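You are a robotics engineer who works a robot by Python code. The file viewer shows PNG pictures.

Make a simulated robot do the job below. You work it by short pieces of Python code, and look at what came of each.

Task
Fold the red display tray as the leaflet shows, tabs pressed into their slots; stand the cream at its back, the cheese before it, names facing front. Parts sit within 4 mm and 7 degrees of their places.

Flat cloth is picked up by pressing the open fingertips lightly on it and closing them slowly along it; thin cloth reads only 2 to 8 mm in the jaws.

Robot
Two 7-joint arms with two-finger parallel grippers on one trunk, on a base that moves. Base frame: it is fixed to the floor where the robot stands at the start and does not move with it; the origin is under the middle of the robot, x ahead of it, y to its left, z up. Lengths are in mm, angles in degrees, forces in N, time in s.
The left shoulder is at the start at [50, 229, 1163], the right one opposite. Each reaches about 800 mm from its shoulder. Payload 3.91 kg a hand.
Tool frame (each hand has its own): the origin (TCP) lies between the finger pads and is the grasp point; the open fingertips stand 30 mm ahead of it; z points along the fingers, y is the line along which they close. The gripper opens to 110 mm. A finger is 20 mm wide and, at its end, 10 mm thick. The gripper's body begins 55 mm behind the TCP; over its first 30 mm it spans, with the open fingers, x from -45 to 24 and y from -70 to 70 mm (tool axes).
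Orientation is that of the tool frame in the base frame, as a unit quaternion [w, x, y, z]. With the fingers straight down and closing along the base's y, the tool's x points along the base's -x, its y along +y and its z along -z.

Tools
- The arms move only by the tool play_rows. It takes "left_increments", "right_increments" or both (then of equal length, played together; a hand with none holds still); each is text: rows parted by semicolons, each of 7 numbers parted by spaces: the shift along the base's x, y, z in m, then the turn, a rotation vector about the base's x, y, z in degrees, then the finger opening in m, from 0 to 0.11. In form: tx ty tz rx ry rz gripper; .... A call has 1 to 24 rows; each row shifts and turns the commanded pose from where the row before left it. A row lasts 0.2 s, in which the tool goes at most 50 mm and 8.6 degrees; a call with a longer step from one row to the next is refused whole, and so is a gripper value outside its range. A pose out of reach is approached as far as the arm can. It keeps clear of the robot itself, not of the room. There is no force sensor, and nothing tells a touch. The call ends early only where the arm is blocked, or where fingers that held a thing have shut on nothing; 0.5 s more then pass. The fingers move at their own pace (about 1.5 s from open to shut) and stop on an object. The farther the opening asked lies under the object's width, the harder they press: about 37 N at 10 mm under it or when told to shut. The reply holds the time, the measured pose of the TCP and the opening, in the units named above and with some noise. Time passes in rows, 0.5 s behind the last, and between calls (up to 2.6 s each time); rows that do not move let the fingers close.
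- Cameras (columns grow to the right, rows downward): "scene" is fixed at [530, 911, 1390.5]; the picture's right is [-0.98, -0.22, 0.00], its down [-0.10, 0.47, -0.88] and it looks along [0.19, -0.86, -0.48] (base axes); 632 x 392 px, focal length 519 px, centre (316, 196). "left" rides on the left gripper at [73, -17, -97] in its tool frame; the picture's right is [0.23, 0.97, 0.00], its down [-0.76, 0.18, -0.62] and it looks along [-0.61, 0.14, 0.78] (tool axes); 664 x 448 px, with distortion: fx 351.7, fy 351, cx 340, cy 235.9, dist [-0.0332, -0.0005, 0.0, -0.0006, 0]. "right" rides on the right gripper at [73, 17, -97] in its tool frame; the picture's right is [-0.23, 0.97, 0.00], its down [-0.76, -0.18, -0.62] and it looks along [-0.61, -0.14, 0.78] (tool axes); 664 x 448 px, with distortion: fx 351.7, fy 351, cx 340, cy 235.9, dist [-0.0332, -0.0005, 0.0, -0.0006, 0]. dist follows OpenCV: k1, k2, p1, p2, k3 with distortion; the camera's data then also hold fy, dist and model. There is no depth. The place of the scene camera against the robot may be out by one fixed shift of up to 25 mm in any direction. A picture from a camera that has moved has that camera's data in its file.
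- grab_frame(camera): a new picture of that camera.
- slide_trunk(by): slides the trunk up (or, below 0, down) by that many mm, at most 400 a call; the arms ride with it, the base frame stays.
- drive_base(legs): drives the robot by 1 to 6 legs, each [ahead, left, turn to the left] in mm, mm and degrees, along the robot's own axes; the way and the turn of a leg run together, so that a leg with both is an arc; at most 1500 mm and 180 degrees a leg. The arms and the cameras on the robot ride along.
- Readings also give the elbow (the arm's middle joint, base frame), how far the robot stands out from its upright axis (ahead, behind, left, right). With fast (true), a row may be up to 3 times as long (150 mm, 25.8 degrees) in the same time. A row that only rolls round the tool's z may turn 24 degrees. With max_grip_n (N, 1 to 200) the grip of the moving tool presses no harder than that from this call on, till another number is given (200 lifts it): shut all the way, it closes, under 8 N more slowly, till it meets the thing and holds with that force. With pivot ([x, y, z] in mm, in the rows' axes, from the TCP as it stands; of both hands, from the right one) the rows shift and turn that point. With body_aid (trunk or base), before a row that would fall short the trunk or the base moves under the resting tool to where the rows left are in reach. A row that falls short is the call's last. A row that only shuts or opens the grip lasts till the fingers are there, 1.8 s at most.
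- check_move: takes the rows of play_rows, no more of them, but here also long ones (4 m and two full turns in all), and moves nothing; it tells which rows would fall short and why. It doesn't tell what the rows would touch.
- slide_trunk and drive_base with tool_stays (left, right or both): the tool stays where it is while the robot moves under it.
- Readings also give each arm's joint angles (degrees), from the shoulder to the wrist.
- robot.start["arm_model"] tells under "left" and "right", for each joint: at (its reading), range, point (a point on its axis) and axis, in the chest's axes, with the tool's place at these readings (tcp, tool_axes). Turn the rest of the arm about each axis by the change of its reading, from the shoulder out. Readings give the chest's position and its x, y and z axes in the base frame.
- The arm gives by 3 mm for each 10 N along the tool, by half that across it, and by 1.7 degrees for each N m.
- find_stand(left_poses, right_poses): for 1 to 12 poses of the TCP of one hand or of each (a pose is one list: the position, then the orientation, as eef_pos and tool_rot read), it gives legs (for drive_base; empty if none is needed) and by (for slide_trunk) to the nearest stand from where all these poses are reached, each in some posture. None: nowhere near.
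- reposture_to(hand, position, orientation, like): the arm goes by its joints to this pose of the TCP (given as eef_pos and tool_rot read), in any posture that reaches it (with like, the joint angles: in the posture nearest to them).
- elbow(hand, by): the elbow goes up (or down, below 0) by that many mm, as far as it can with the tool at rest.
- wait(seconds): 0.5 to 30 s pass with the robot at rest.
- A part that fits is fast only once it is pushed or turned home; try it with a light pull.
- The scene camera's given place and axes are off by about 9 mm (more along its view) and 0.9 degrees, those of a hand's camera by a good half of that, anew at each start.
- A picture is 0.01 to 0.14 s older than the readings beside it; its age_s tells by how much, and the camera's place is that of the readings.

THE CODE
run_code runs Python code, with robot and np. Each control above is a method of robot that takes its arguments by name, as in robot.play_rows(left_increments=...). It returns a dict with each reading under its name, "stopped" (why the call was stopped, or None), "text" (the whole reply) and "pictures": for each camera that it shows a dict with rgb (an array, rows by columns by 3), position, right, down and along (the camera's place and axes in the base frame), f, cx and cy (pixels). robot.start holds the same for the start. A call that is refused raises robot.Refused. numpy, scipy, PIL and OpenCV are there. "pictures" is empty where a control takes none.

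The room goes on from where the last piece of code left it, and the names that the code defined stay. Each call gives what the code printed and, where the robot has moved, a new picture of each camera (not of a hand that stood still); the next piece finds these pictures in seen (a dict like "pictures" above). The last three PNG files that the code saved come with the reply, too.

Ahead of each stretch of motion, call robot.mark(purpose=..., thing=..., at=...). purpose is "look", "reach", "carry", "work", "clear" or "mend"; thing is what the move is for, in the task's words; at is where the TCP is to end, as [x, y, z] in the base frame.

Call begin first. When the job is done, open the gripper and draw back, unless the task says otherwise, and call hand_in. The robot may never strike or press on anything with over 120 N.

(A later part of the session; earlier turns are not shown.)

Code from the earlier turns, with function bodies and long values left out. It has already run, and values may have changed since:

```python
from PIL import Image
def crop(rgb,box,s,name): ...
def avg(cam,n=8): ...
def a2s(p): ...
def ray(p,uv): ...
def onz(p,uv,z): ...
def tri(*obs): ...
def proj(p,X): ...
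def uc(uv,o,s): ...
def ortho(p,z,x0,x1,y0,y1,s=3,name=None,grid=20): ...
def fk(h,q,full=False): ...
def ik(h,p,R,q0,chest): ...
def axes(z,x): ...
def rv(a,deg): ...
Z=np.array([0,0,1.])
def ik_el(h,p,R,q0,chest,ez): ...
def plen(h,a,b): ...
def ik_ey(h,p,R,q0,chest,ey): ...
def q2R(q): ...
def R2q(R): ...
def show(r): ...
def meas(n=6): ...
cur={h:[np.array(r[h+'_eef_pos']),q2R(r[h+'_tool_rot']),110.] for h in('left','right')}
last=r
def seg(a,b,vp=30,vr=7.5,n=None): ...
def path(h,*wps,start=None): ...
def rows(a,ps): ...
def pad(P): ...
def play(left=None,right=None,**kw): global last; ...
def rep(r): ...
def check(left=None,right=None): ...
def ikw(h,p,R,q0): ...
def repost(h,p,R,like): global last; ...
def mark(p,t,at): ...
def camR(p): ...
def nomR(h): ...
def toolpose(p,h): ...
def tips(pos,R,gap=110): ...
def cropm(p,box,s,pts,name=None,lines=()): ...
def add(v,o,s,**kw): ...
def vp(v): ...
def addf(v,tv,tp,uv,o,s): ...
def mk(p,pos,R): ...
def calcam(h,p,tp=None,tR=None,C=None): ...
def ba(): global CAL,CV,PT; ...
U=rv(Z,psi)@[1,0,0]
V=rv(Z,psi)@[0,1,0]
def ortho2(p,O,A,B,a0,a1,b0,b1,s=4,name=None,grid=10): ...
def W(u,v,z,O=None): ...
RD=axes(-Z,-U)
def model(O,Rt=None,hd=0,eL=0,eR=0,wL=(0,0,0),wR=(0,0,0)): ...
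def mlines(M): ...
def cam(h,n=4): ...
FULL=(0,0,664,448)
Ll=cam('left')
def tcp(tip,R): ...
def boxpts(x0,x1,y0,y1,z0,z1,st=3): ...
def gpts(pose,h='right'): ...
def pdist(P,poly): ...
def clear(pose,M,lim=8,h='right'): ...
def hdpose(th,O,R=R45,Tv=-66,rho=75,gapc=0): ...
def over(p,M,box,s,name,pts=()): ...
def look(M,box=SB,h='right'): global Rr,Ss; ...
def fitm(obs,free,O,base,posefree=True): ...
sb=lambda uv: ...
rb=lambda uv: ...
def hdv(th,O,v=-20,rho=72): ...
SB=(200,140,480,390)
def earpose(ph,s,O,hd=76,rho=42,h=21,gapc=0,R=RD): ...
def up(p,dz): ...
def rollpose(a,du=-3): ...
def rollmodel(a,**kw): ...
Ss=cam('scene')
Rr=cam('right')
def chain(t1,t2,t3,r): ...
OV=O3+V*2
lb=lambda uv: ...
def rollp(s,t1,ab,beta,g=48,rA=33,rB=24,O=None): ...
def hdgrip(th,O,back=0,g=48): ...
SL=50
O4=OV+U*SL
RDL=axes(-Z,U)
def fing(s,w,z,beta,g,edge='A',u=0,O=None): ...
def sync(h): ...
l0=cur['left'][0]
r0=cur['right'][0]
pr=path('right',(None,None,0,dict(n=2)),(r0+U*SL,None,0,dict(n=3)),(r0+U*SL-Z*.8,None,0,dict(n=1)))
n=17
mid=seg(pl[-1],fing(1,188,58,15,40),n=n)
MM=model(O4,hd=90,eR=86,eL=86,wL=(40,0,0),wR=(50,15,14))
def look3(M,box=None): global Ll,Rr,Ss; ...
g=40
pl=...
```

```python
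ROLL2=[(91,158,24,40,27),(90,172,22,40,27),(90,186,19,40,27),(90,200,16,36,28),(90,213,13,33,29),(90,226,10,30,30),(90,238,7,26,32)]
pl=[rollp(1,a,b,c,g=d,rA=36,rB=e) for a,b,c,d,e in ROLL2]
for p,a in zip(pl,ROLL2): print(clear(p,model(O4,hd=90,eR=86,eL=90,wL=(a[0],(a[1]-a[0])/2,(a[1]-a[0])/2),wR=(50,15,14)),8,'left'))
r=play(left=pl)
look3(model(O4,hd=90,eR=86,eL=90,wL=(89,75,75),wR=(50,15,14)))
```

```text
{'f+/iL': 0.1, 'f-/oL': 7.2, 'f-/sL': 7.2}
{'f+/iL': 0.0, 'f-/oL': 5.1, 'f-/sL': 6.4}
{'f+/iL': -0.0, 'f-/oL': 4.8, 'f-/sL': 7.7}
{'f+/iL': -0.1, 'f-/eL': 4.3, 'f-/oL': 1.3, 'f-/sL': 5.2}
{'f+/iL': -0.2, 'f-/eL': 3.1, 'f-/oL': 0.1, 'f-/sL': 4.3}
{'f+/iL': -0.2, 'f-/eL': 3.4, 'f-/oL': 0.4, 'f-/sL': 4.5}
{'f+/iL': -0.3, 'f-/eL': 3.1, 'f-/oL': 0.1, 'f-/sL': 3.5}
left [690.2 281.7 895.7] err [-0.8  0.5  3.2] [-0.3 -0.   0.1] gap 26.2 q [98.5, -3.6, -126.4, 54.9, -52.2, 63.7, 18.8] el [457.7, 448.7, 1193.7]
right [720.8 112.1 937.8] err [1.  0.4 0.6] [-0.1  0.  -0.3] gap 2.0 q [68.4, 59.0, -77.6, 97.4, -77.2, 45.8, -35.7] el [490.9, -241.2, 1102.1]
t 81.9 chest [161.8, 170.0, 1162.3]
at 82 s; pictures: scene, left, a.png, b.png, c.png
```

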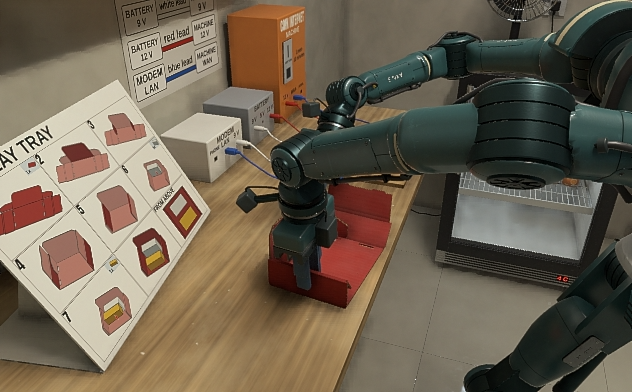

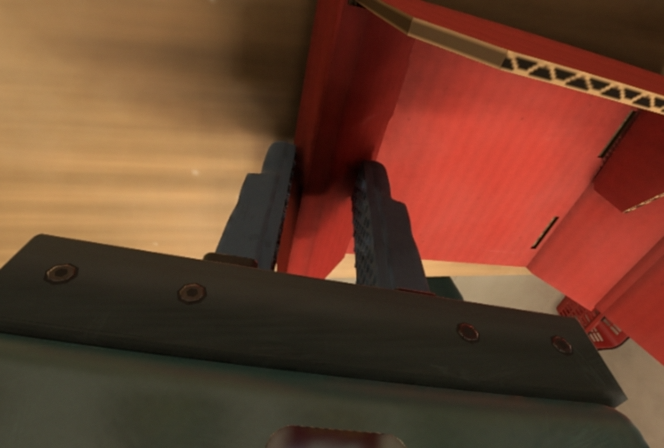

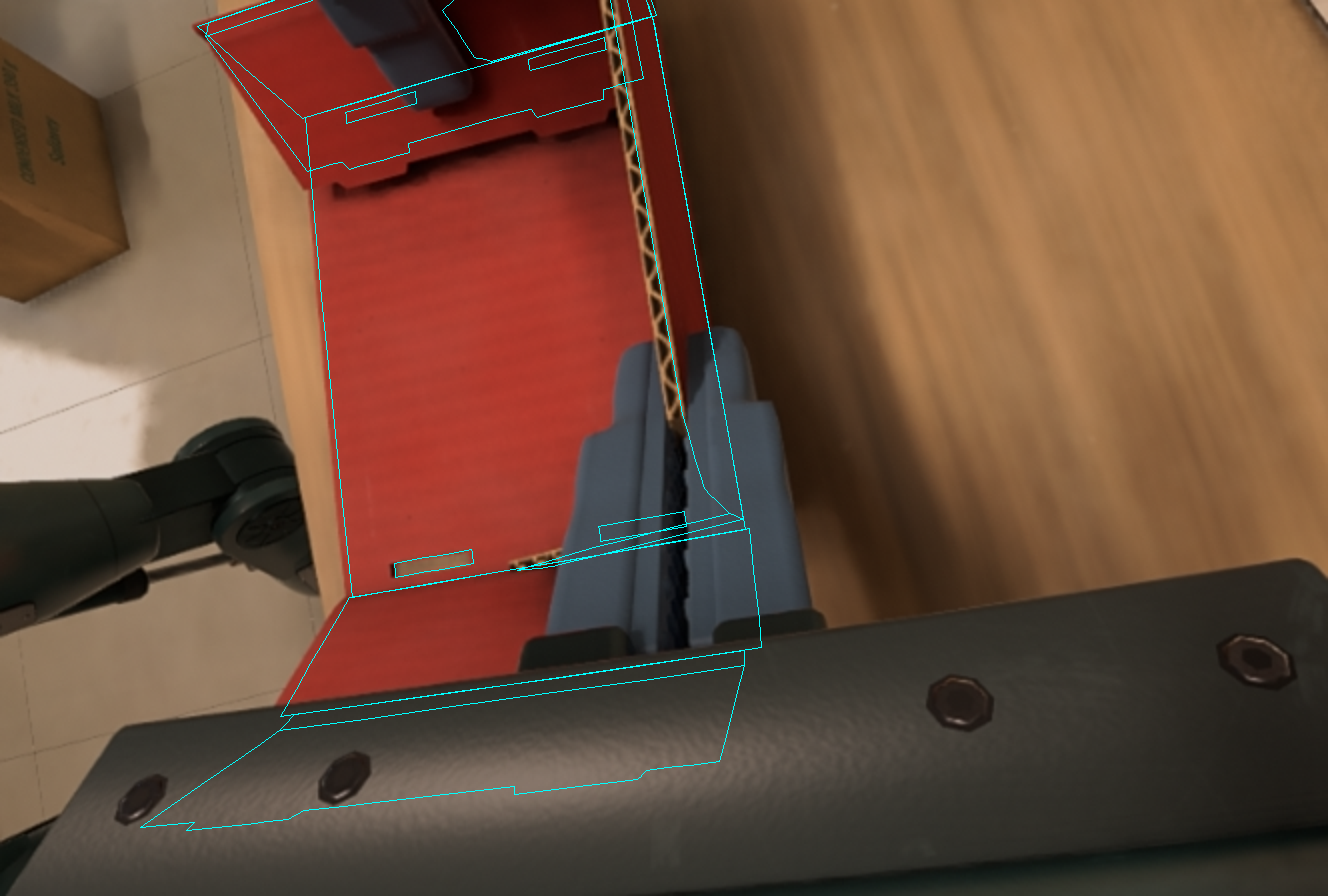

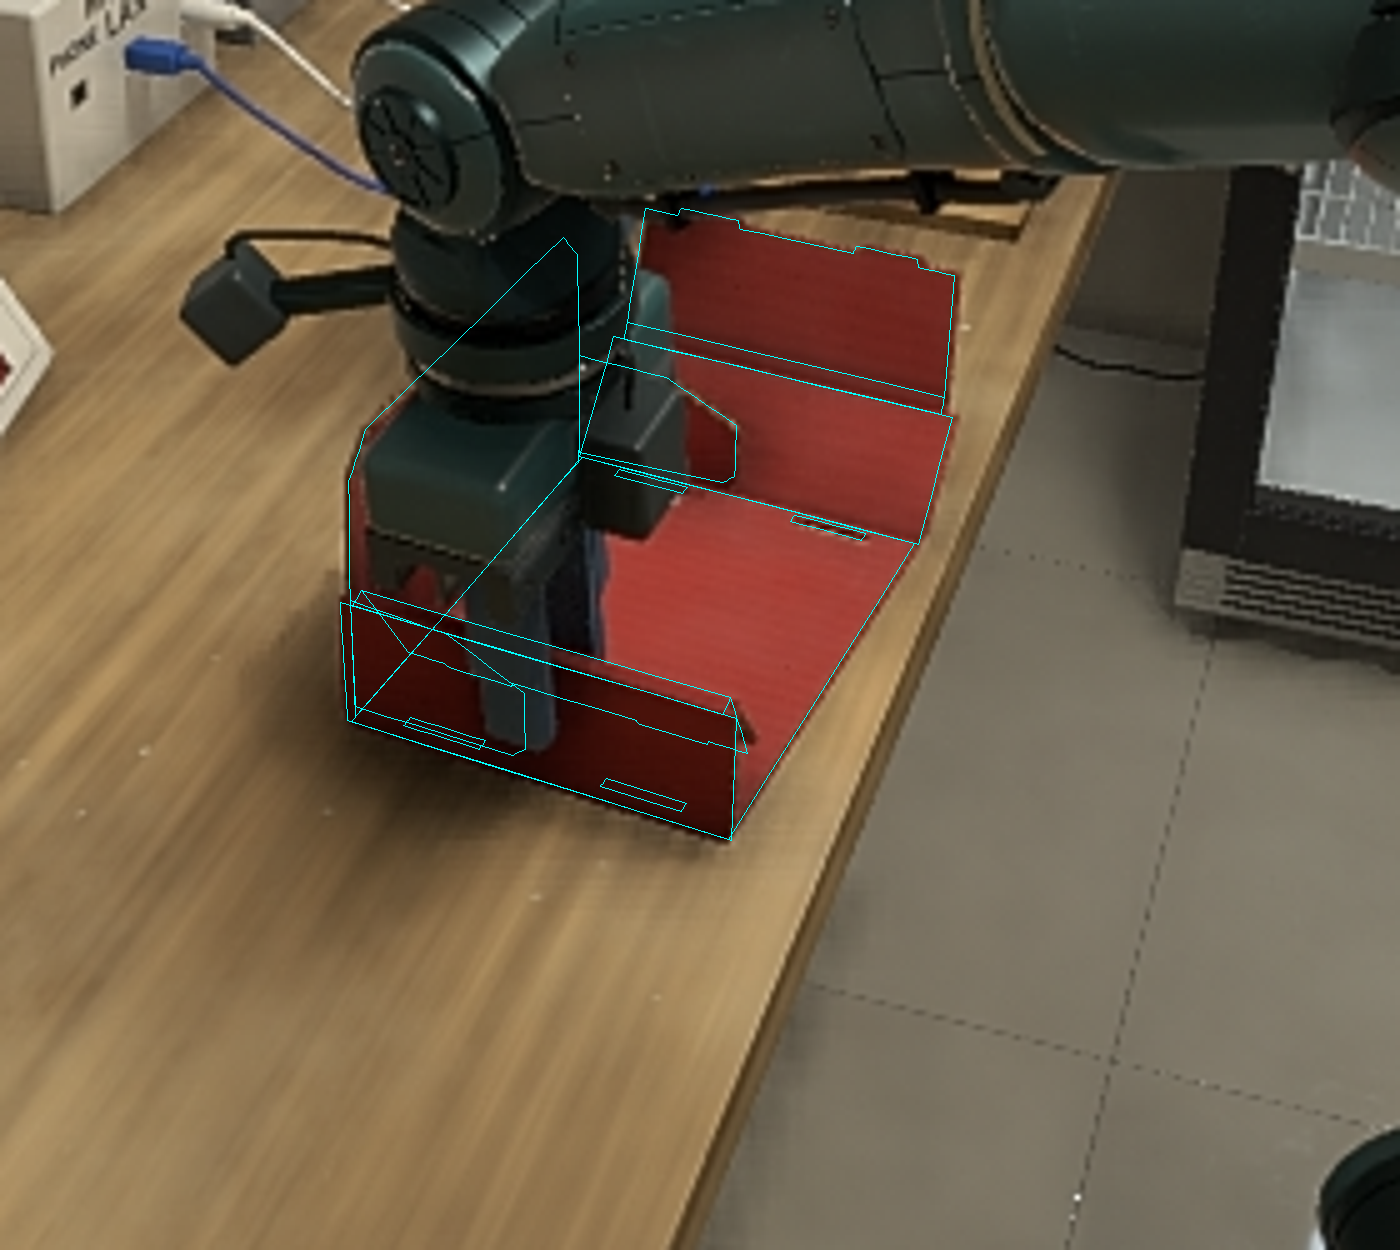

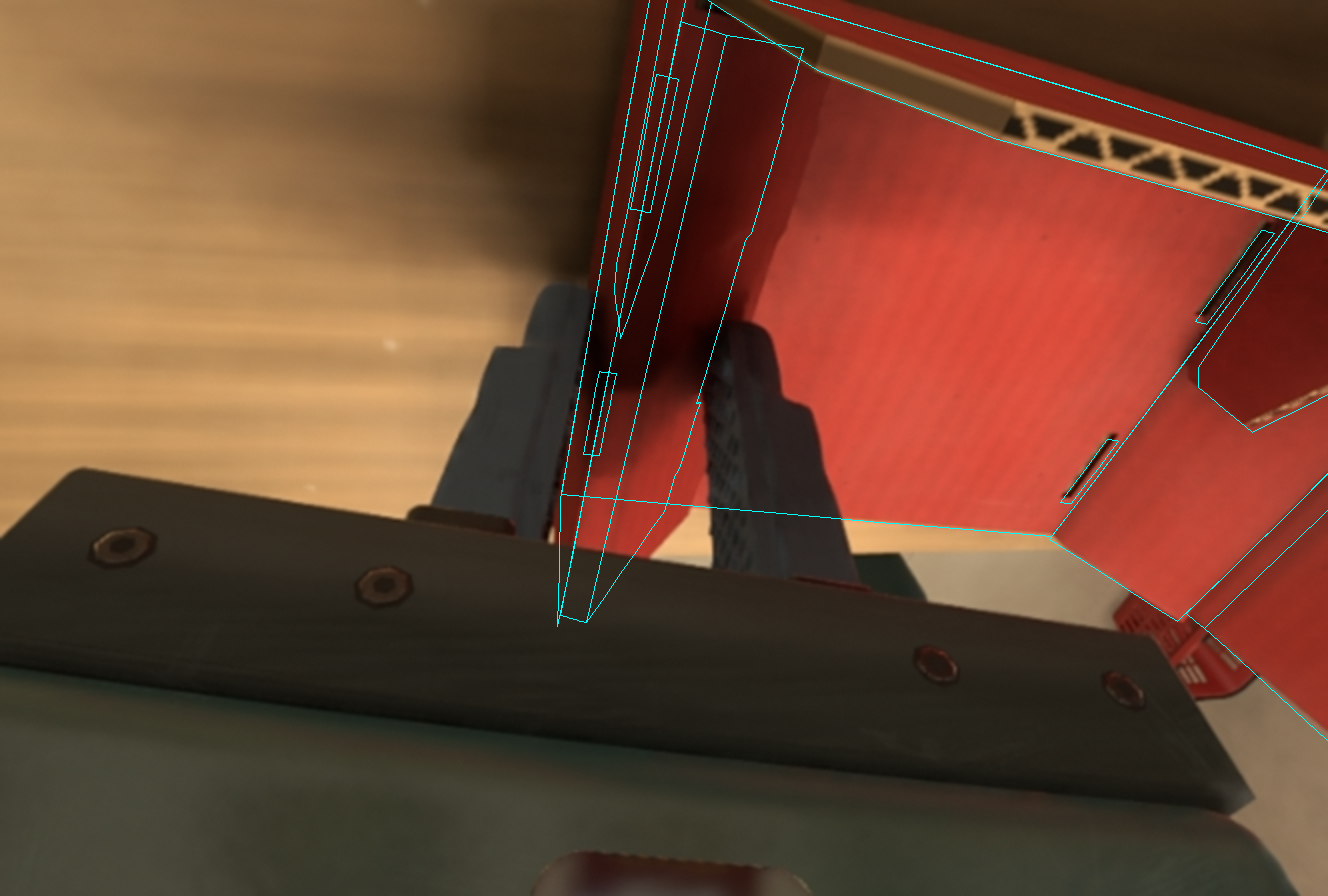

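```python
def pinch(s,g,z=16,w=85,u=0): return [W(u,s*w,z+30,O4),RD if s<0 else RDL,g]
pl=[rollp(1,90,250,4,g=20,rB=32),rollp(1,90,260,2,g=14,rB=32),pinch(1,14),pinch(1,0),pinch(1,0)]
r=play(left=pl)
look3(None)
im=cropm(Rr,(120,0,360,110),6,[],'a.png')
```

```text
left [692.6 281.8 893.3] err [ 0.6 -3.9  5.9] [-1.5  0.2 -0.4] gap 19.0 q [97.7, -5.0, -124.6, 54.9, -60.1, 66.2, 23.2] el [458.9, 440.7, 1191.1]
right [720.6 112.5 937.7] err [0.8 0.8 0.5] [-0.1 -0.1 -0.4] gap 2.0 q [68.4, 59.0, -77.6, 97.4, -77.3, 45.6, -35.5] el [490.9, -241.2, 1102.1]
t 83.1 chest [161.5, 170.0, 1162.5]
at 83 s; pictures: scene, left, b.png, c.png, a.png
```

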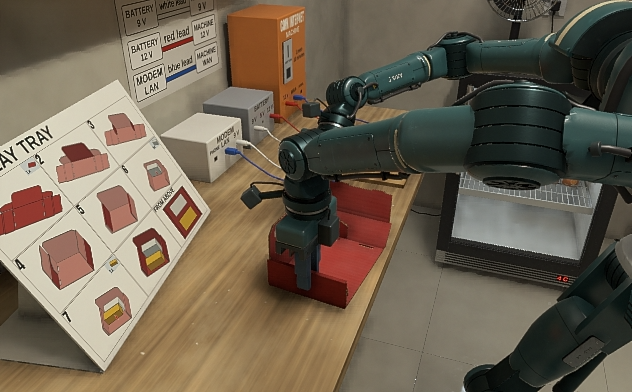

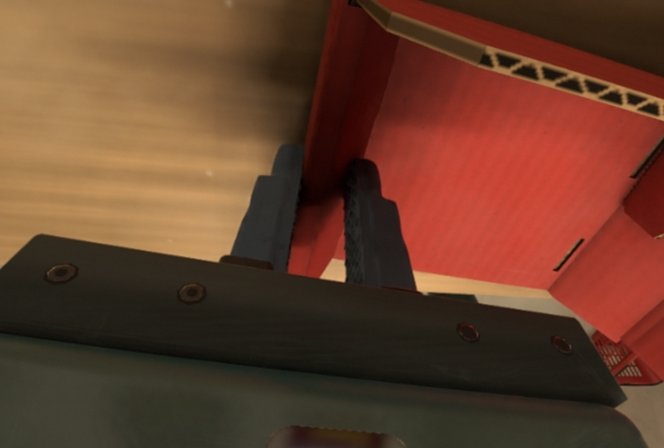

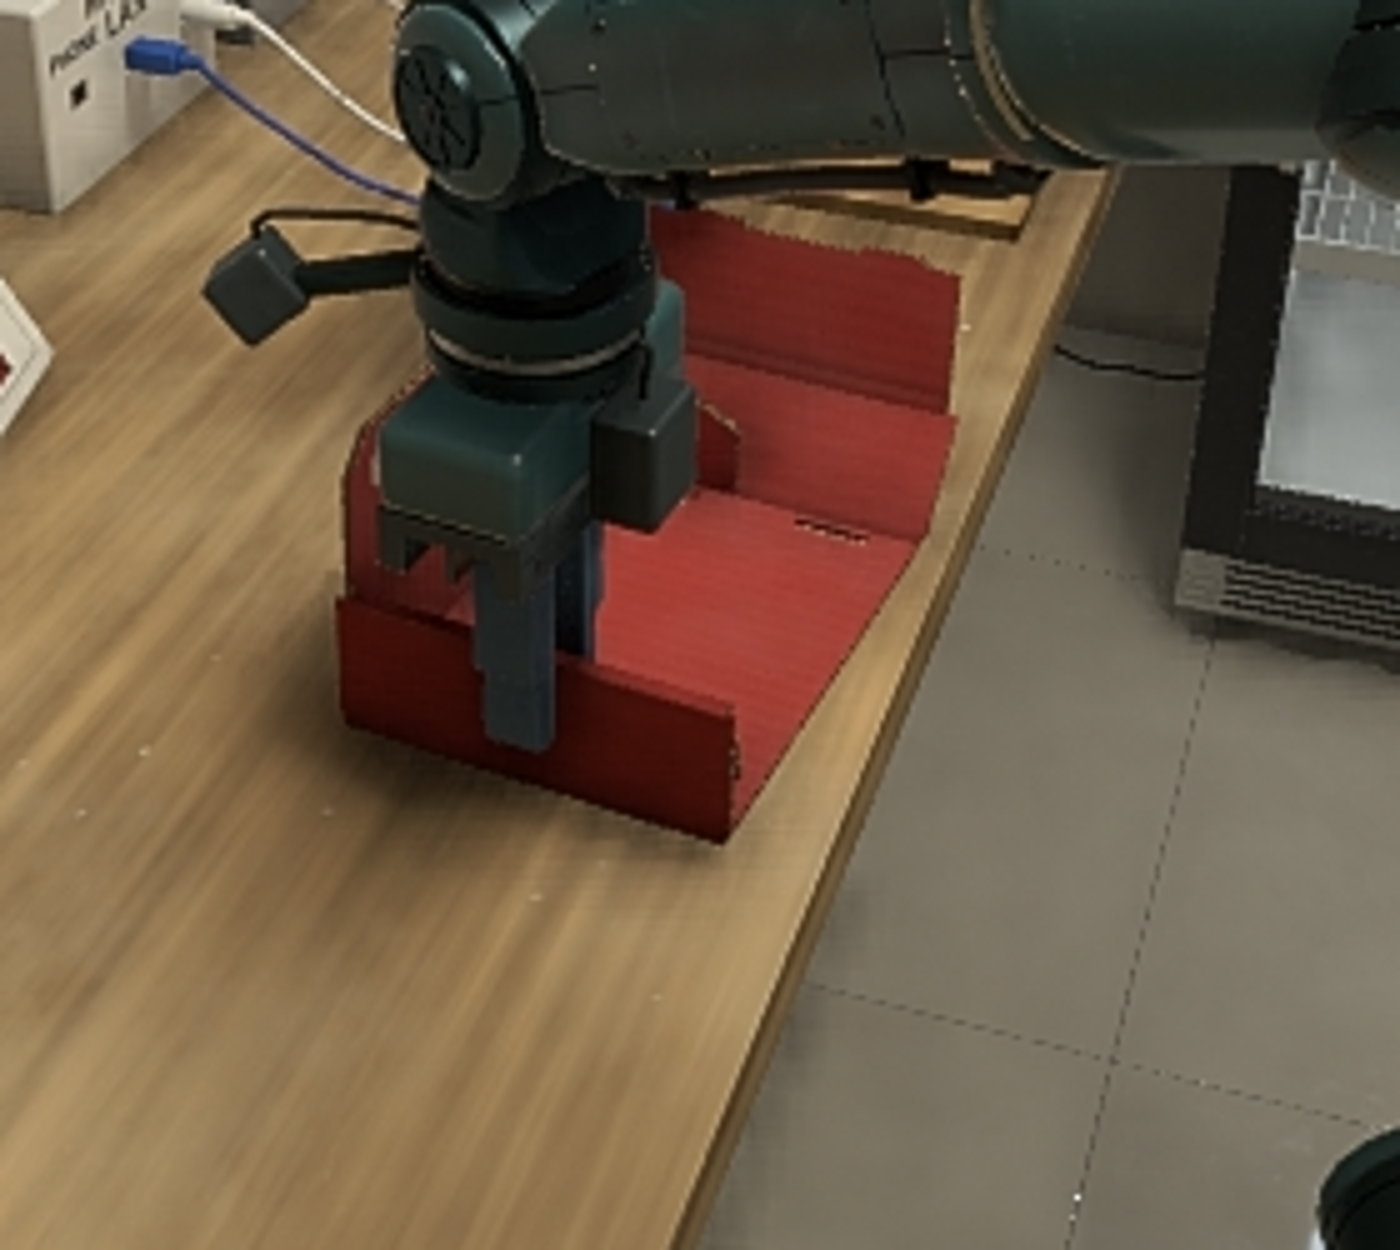

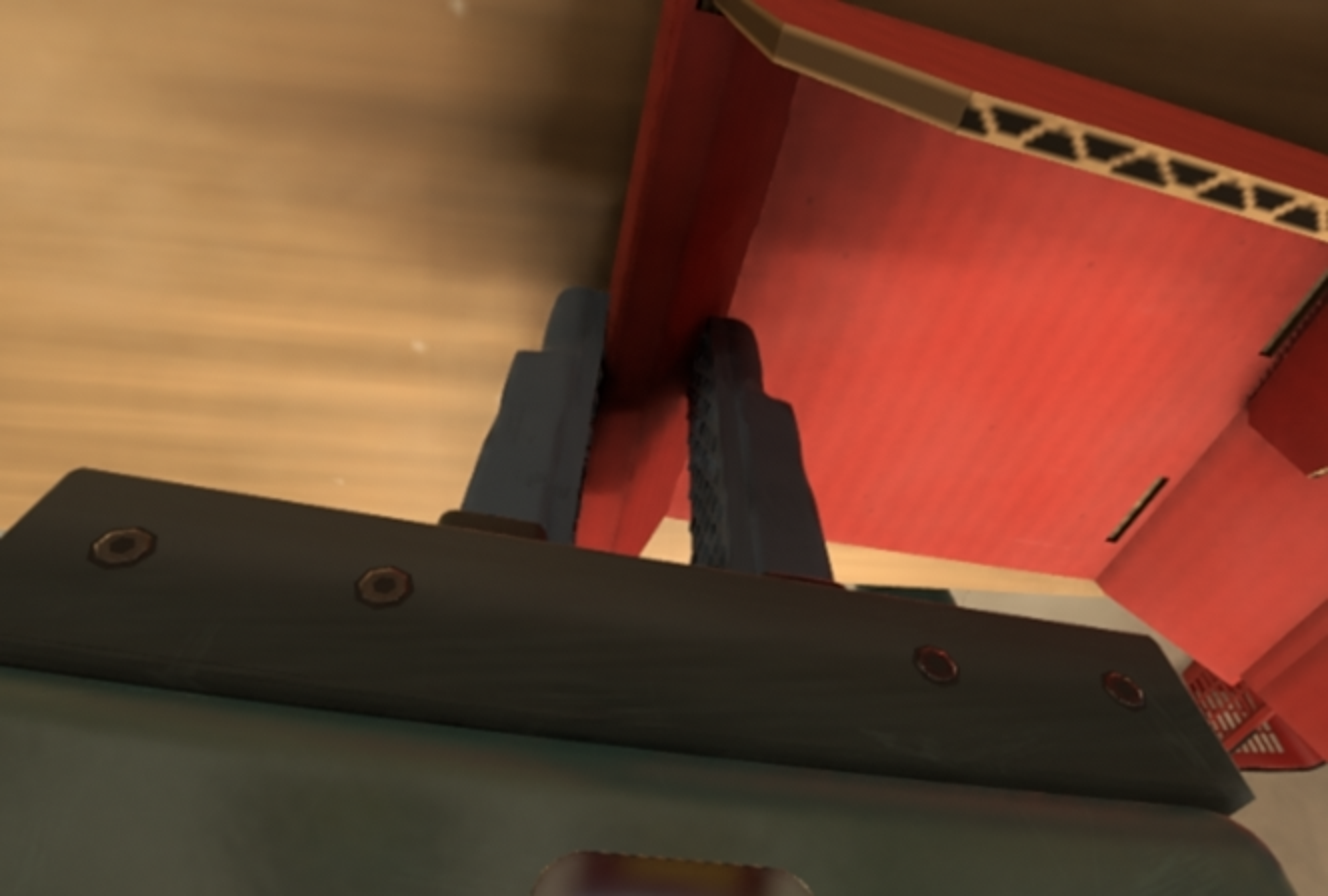

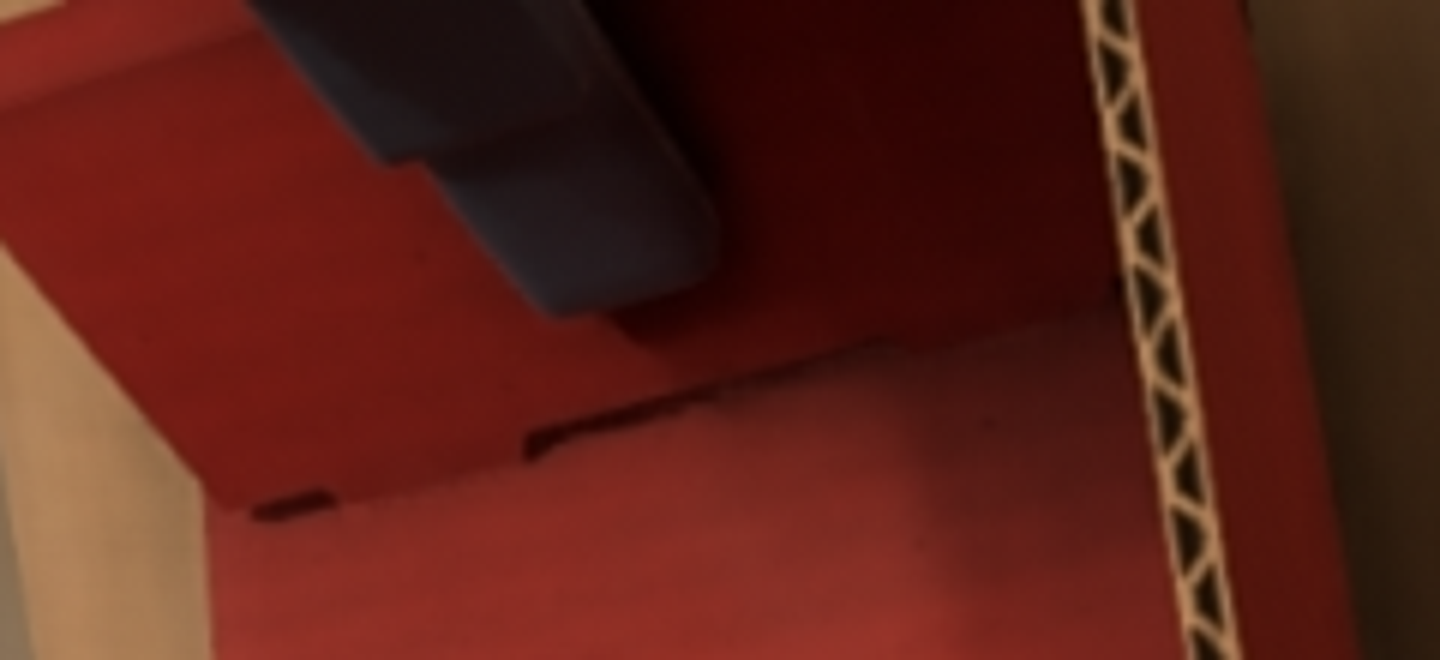

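```python
pl=[pinch(1,0,z=20,w=84),pinch(1,0,z=24,w=83.5),pinch(1,0,z=24.5,w=83.5)]
r=play(left=pl)
look3(model(O4,hd=90,eR=86,eL=90,wL=(90,75,85),wR=(50,15,14)))
im=cropm(Rr,(80,0,360,110),5,[],'a.png')
```

```text
left [691.9 283.5 896.9] err [ 0.2 -0.7  1. ] [-1.3  0.  -0.2] gap 18.2 q [98.2, -4.7, -124.6, 55.5, -60.3, 66.4, 23.8] el [458.5, 443.8, 1196.1]
right [721.  112.6 937.8] err [1.2 0.9 0.6] [ 1.1 -0.1 -0.3] gap 2.0 q [67.8, 59.2, -77.2, 97.3, -76.2, 45.0, -36.7] el [491.6, -246.2, 1097.4]
t 83.9 chest [162.1, 170.2, 1162.4]
at 84 s; pictures: scene, b.png, c.png, a.png
```

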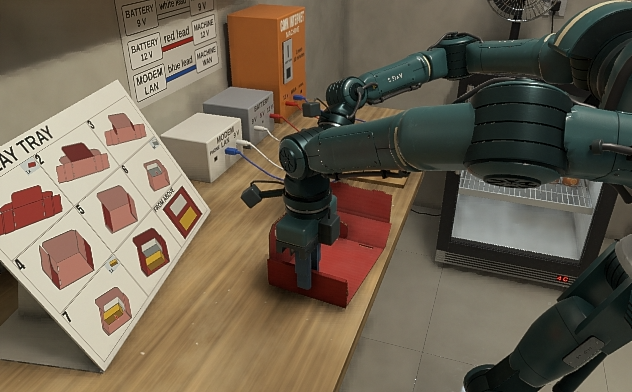

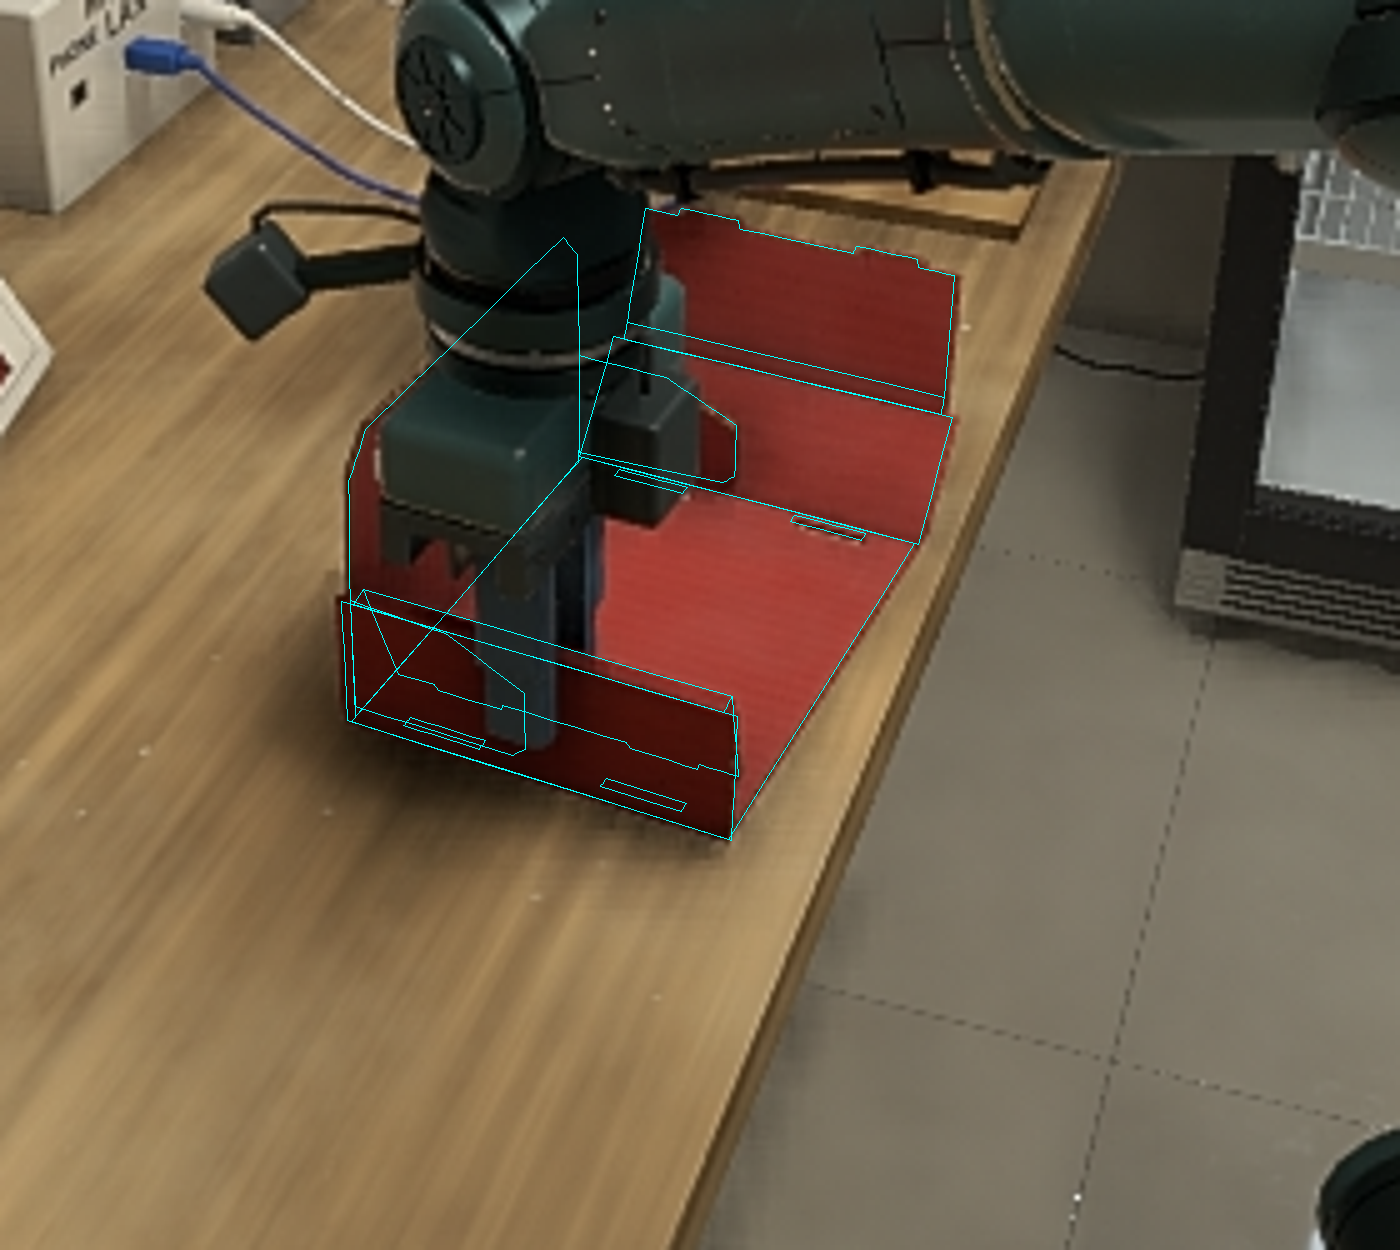

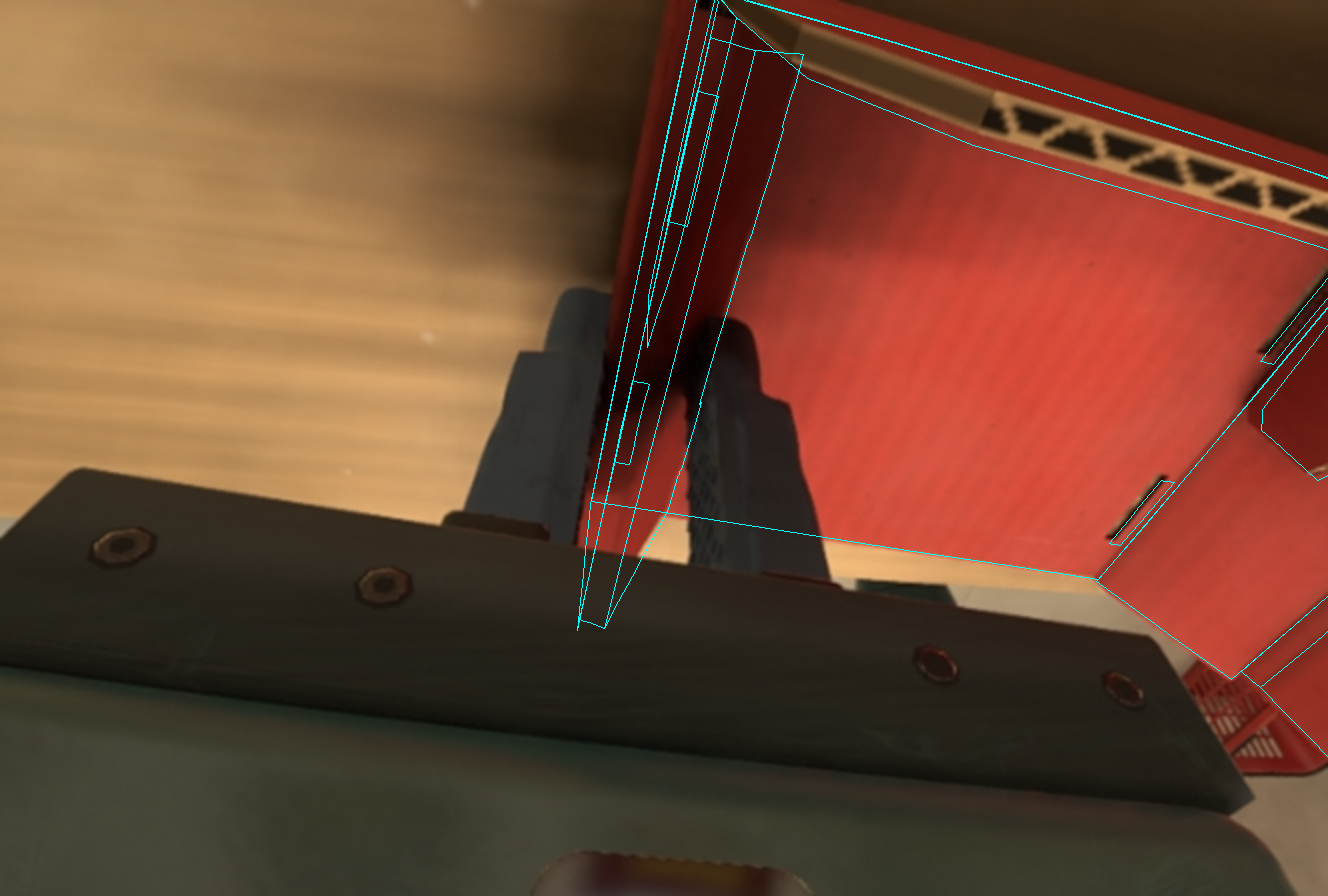

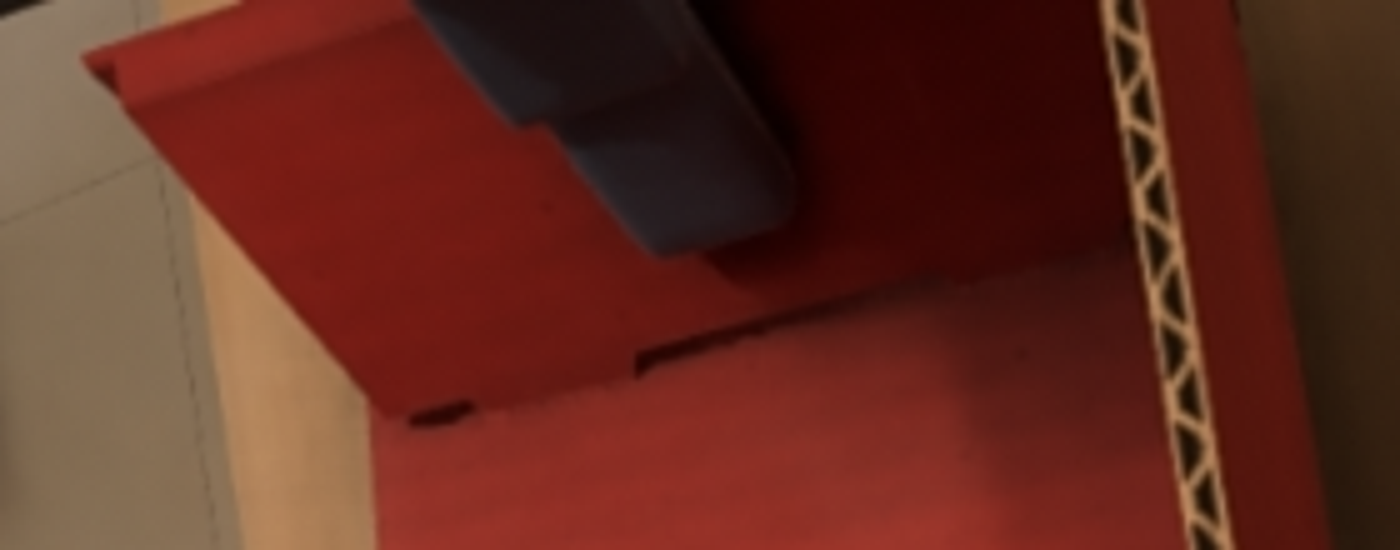

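```python
pl=[pinch(1,27,z=23,w=80),pinch(1,27,z=21,w=79),pinch(1,27,z=14,w=78.5),pinch(1,27,z=8,w=78),pinch(1,27,z=4,w=78)]
r=play(left=pl)
Rr=cam('right');a=cropm(Rr,(80,0,360,110),5,[])
zz=float(np.clip(r['left_eef_pos'][2]-30-O4[2],4,12));print(zz)
pl=[pinch(1,20,z=zz,w=80),pinch(1,14,z=zz+1,w=82.5),pinch(1,0,z=zz+1,w=84),pinch(1,0,z=zz+1,w=84)]
r=play(left=pl)
look3(None)
Image.fromarray(np.vstack([a,cropm(Rr,(80,0,360,110),5,[])])).save('a.png')
```

```text
left [690.3 278.  876.1] err [-0.2 -0.9  0.7] [-0.2 -0.1 -0.2] gap 27.4 q [96.0, -6.3, -125.7, 54.1, -61.6, 65.1, 24.6] el [458.3, 435.0, 1182.8]
right [721.  112.1 937.7] err [1.2 0.4 0.5] [-0.1  0.2 -0.4] gap 2.0 q [68.4, 59.0, -77.5, 97.3, -77.1, 45.7, -35.7] el [492.7, -243.3, 1105.5]
t 85.4 chest [162.0, 170.1, 1162.4]
4.7000000000000455
left [691.5 285.3 875.7] err [-0.3  0.6 -1.4] [ 0.1  0.1 -0.1] gap 9.2 q [96.0, -5.8, -125.8, 53.8, -61.6, 65.6, 23.9] el [460.3, 437.5, 1184.4]
right [721.  111.6 937.7] err [ 1.2 -0.1  0.5] [ 0.2  0.  -0.3] gap 2.0 q [68.3, 59.1, -77.5, 97.3, -76.9, 45.8, -36.0] el [490.8, -244.7, 1101.3]
t 86.7 chest [162.1, 170.2, 1162.4]
at 87 s; pictures: scene, left, b.png, c.png, a.png
```

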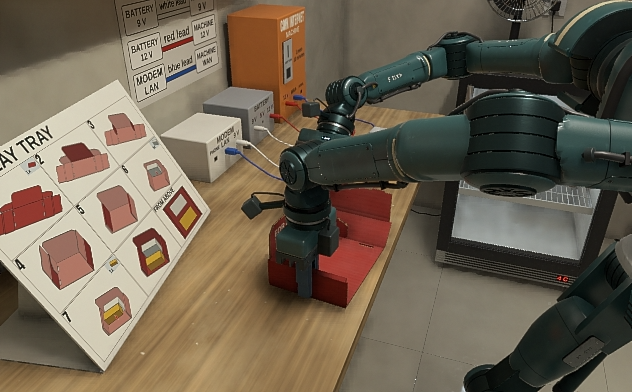

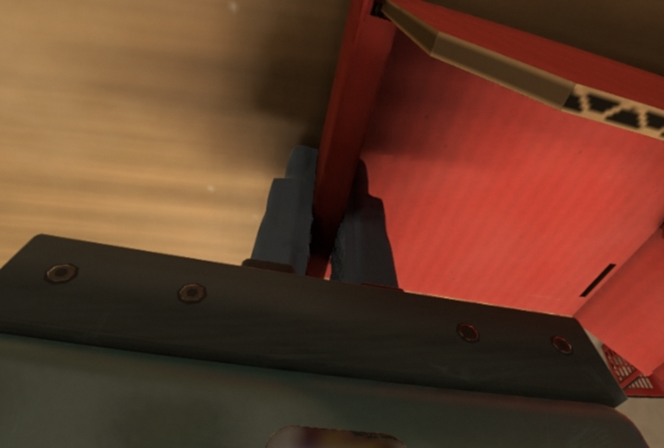

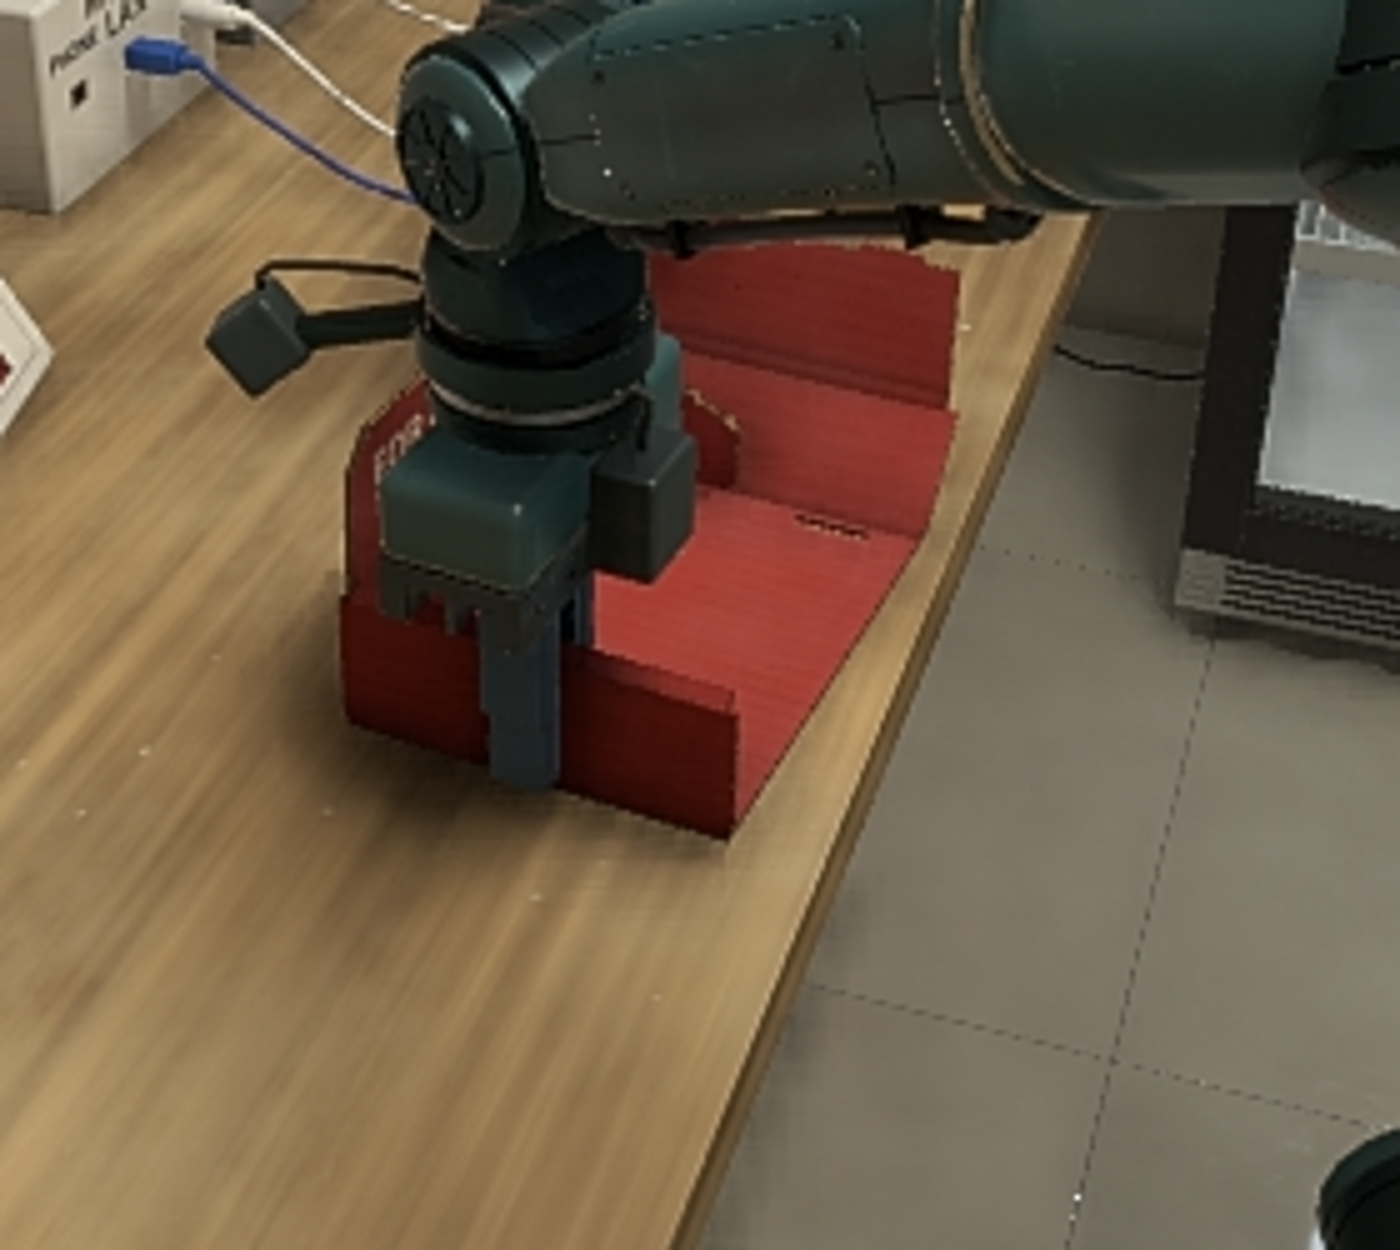

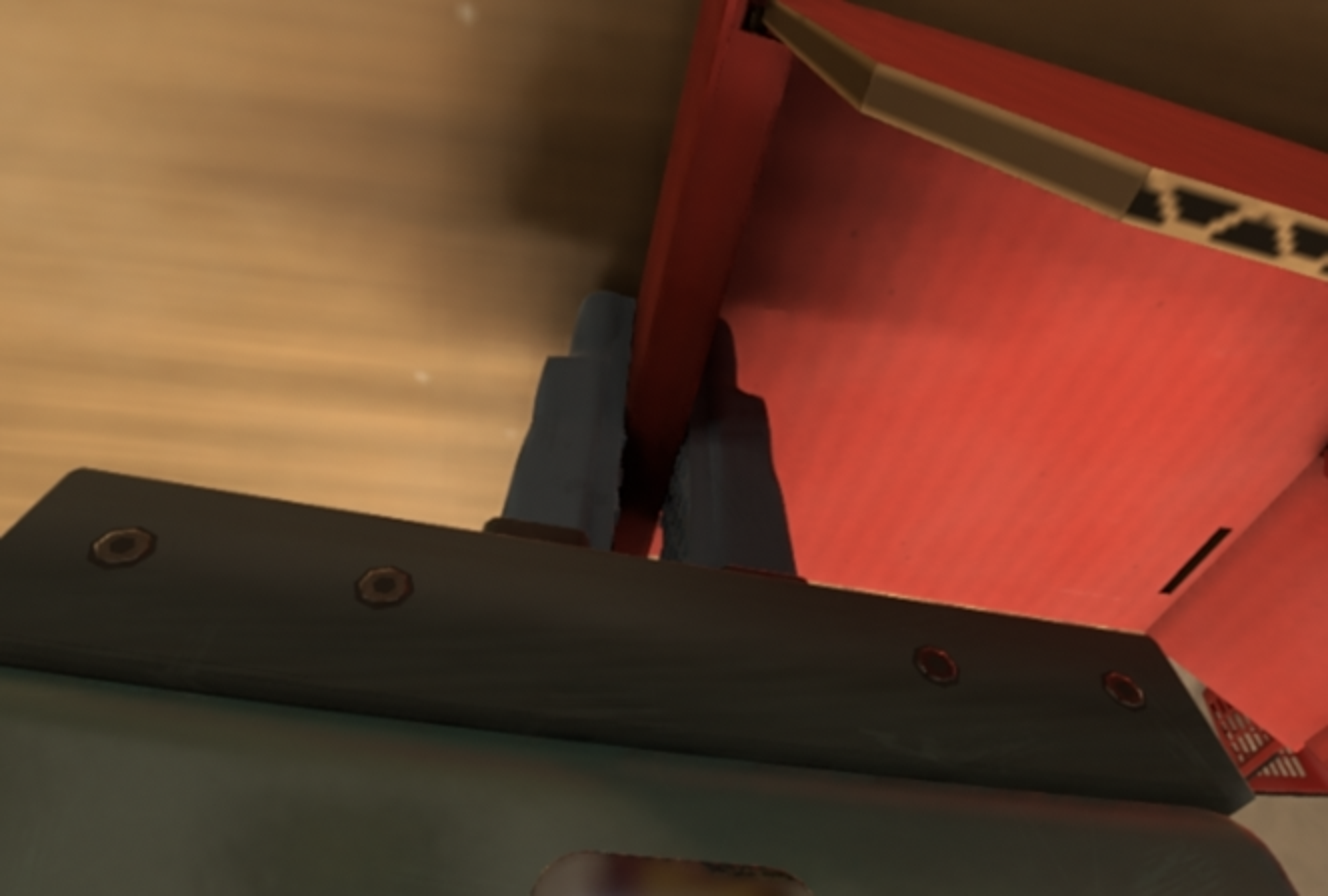

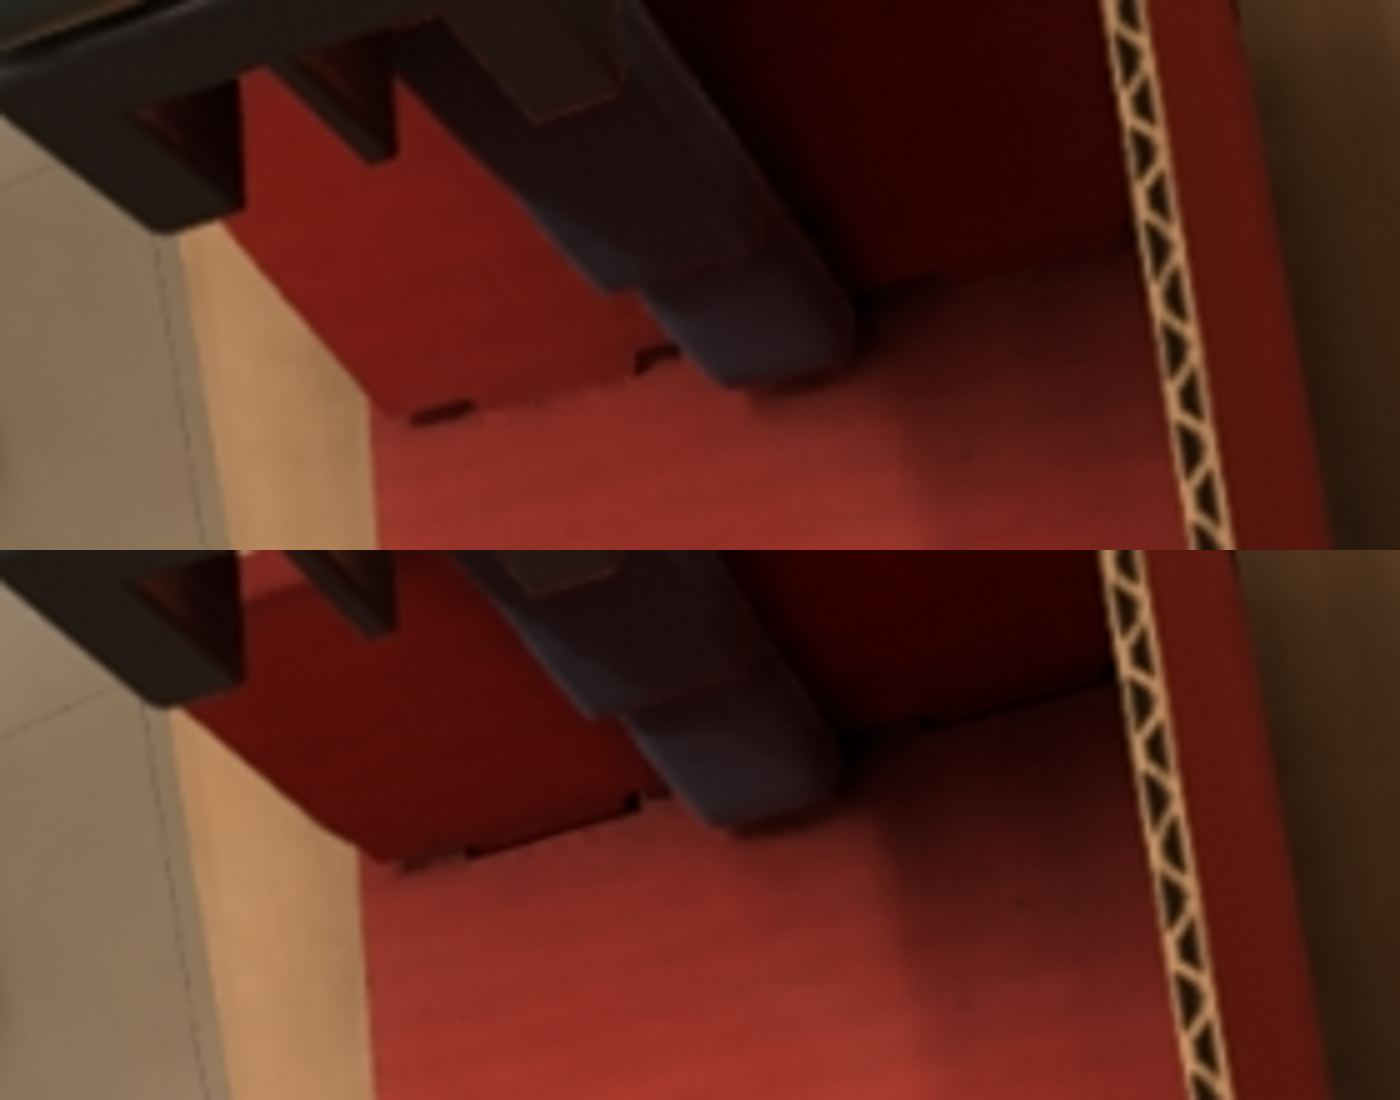

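```python
a=cropm(Rr,(140,0,320,80),8,[])
pl=[pinch(1,0,z=5,w=84.3),pinch(1,0,z=3,w=84.3),pinch(1,0,z=1,w=84.3),pinch(1,0,z=-1,w=84.3),pinch(1,0,z=-1,w=84.3)]
r=play(left=pl,max_grip_n=13)
look3(None)
Image.fromarray(np.vstack([a,cropm(Rr,(140,0,320,80),8,[])])).save('a.png')
```

```text
left [691.8 284.9 875.3] err [-0.1 -0.1  4.9] [ 0.   0.  -0.2] gap 9.2 q [95.8, -5.9, -125.7, 53.5, -61.8, 65.5, 23.8] el [460.0, 434.1, 1183.2]
right [720.4 111.8 937.6] err [0.6 0.1 0.4] [-0.2 -0.2 -0.3] gap 2.0 q [68.3, 59.1, -77.6, 97.3, -77.3, 45.6, -35.9] el [493.5, -242.9, 1099.1]
t 87.8 chest [159.5, 172.3, 1161.7]
at 88 s; pictures: scene, b.png, c.png, a.png
```

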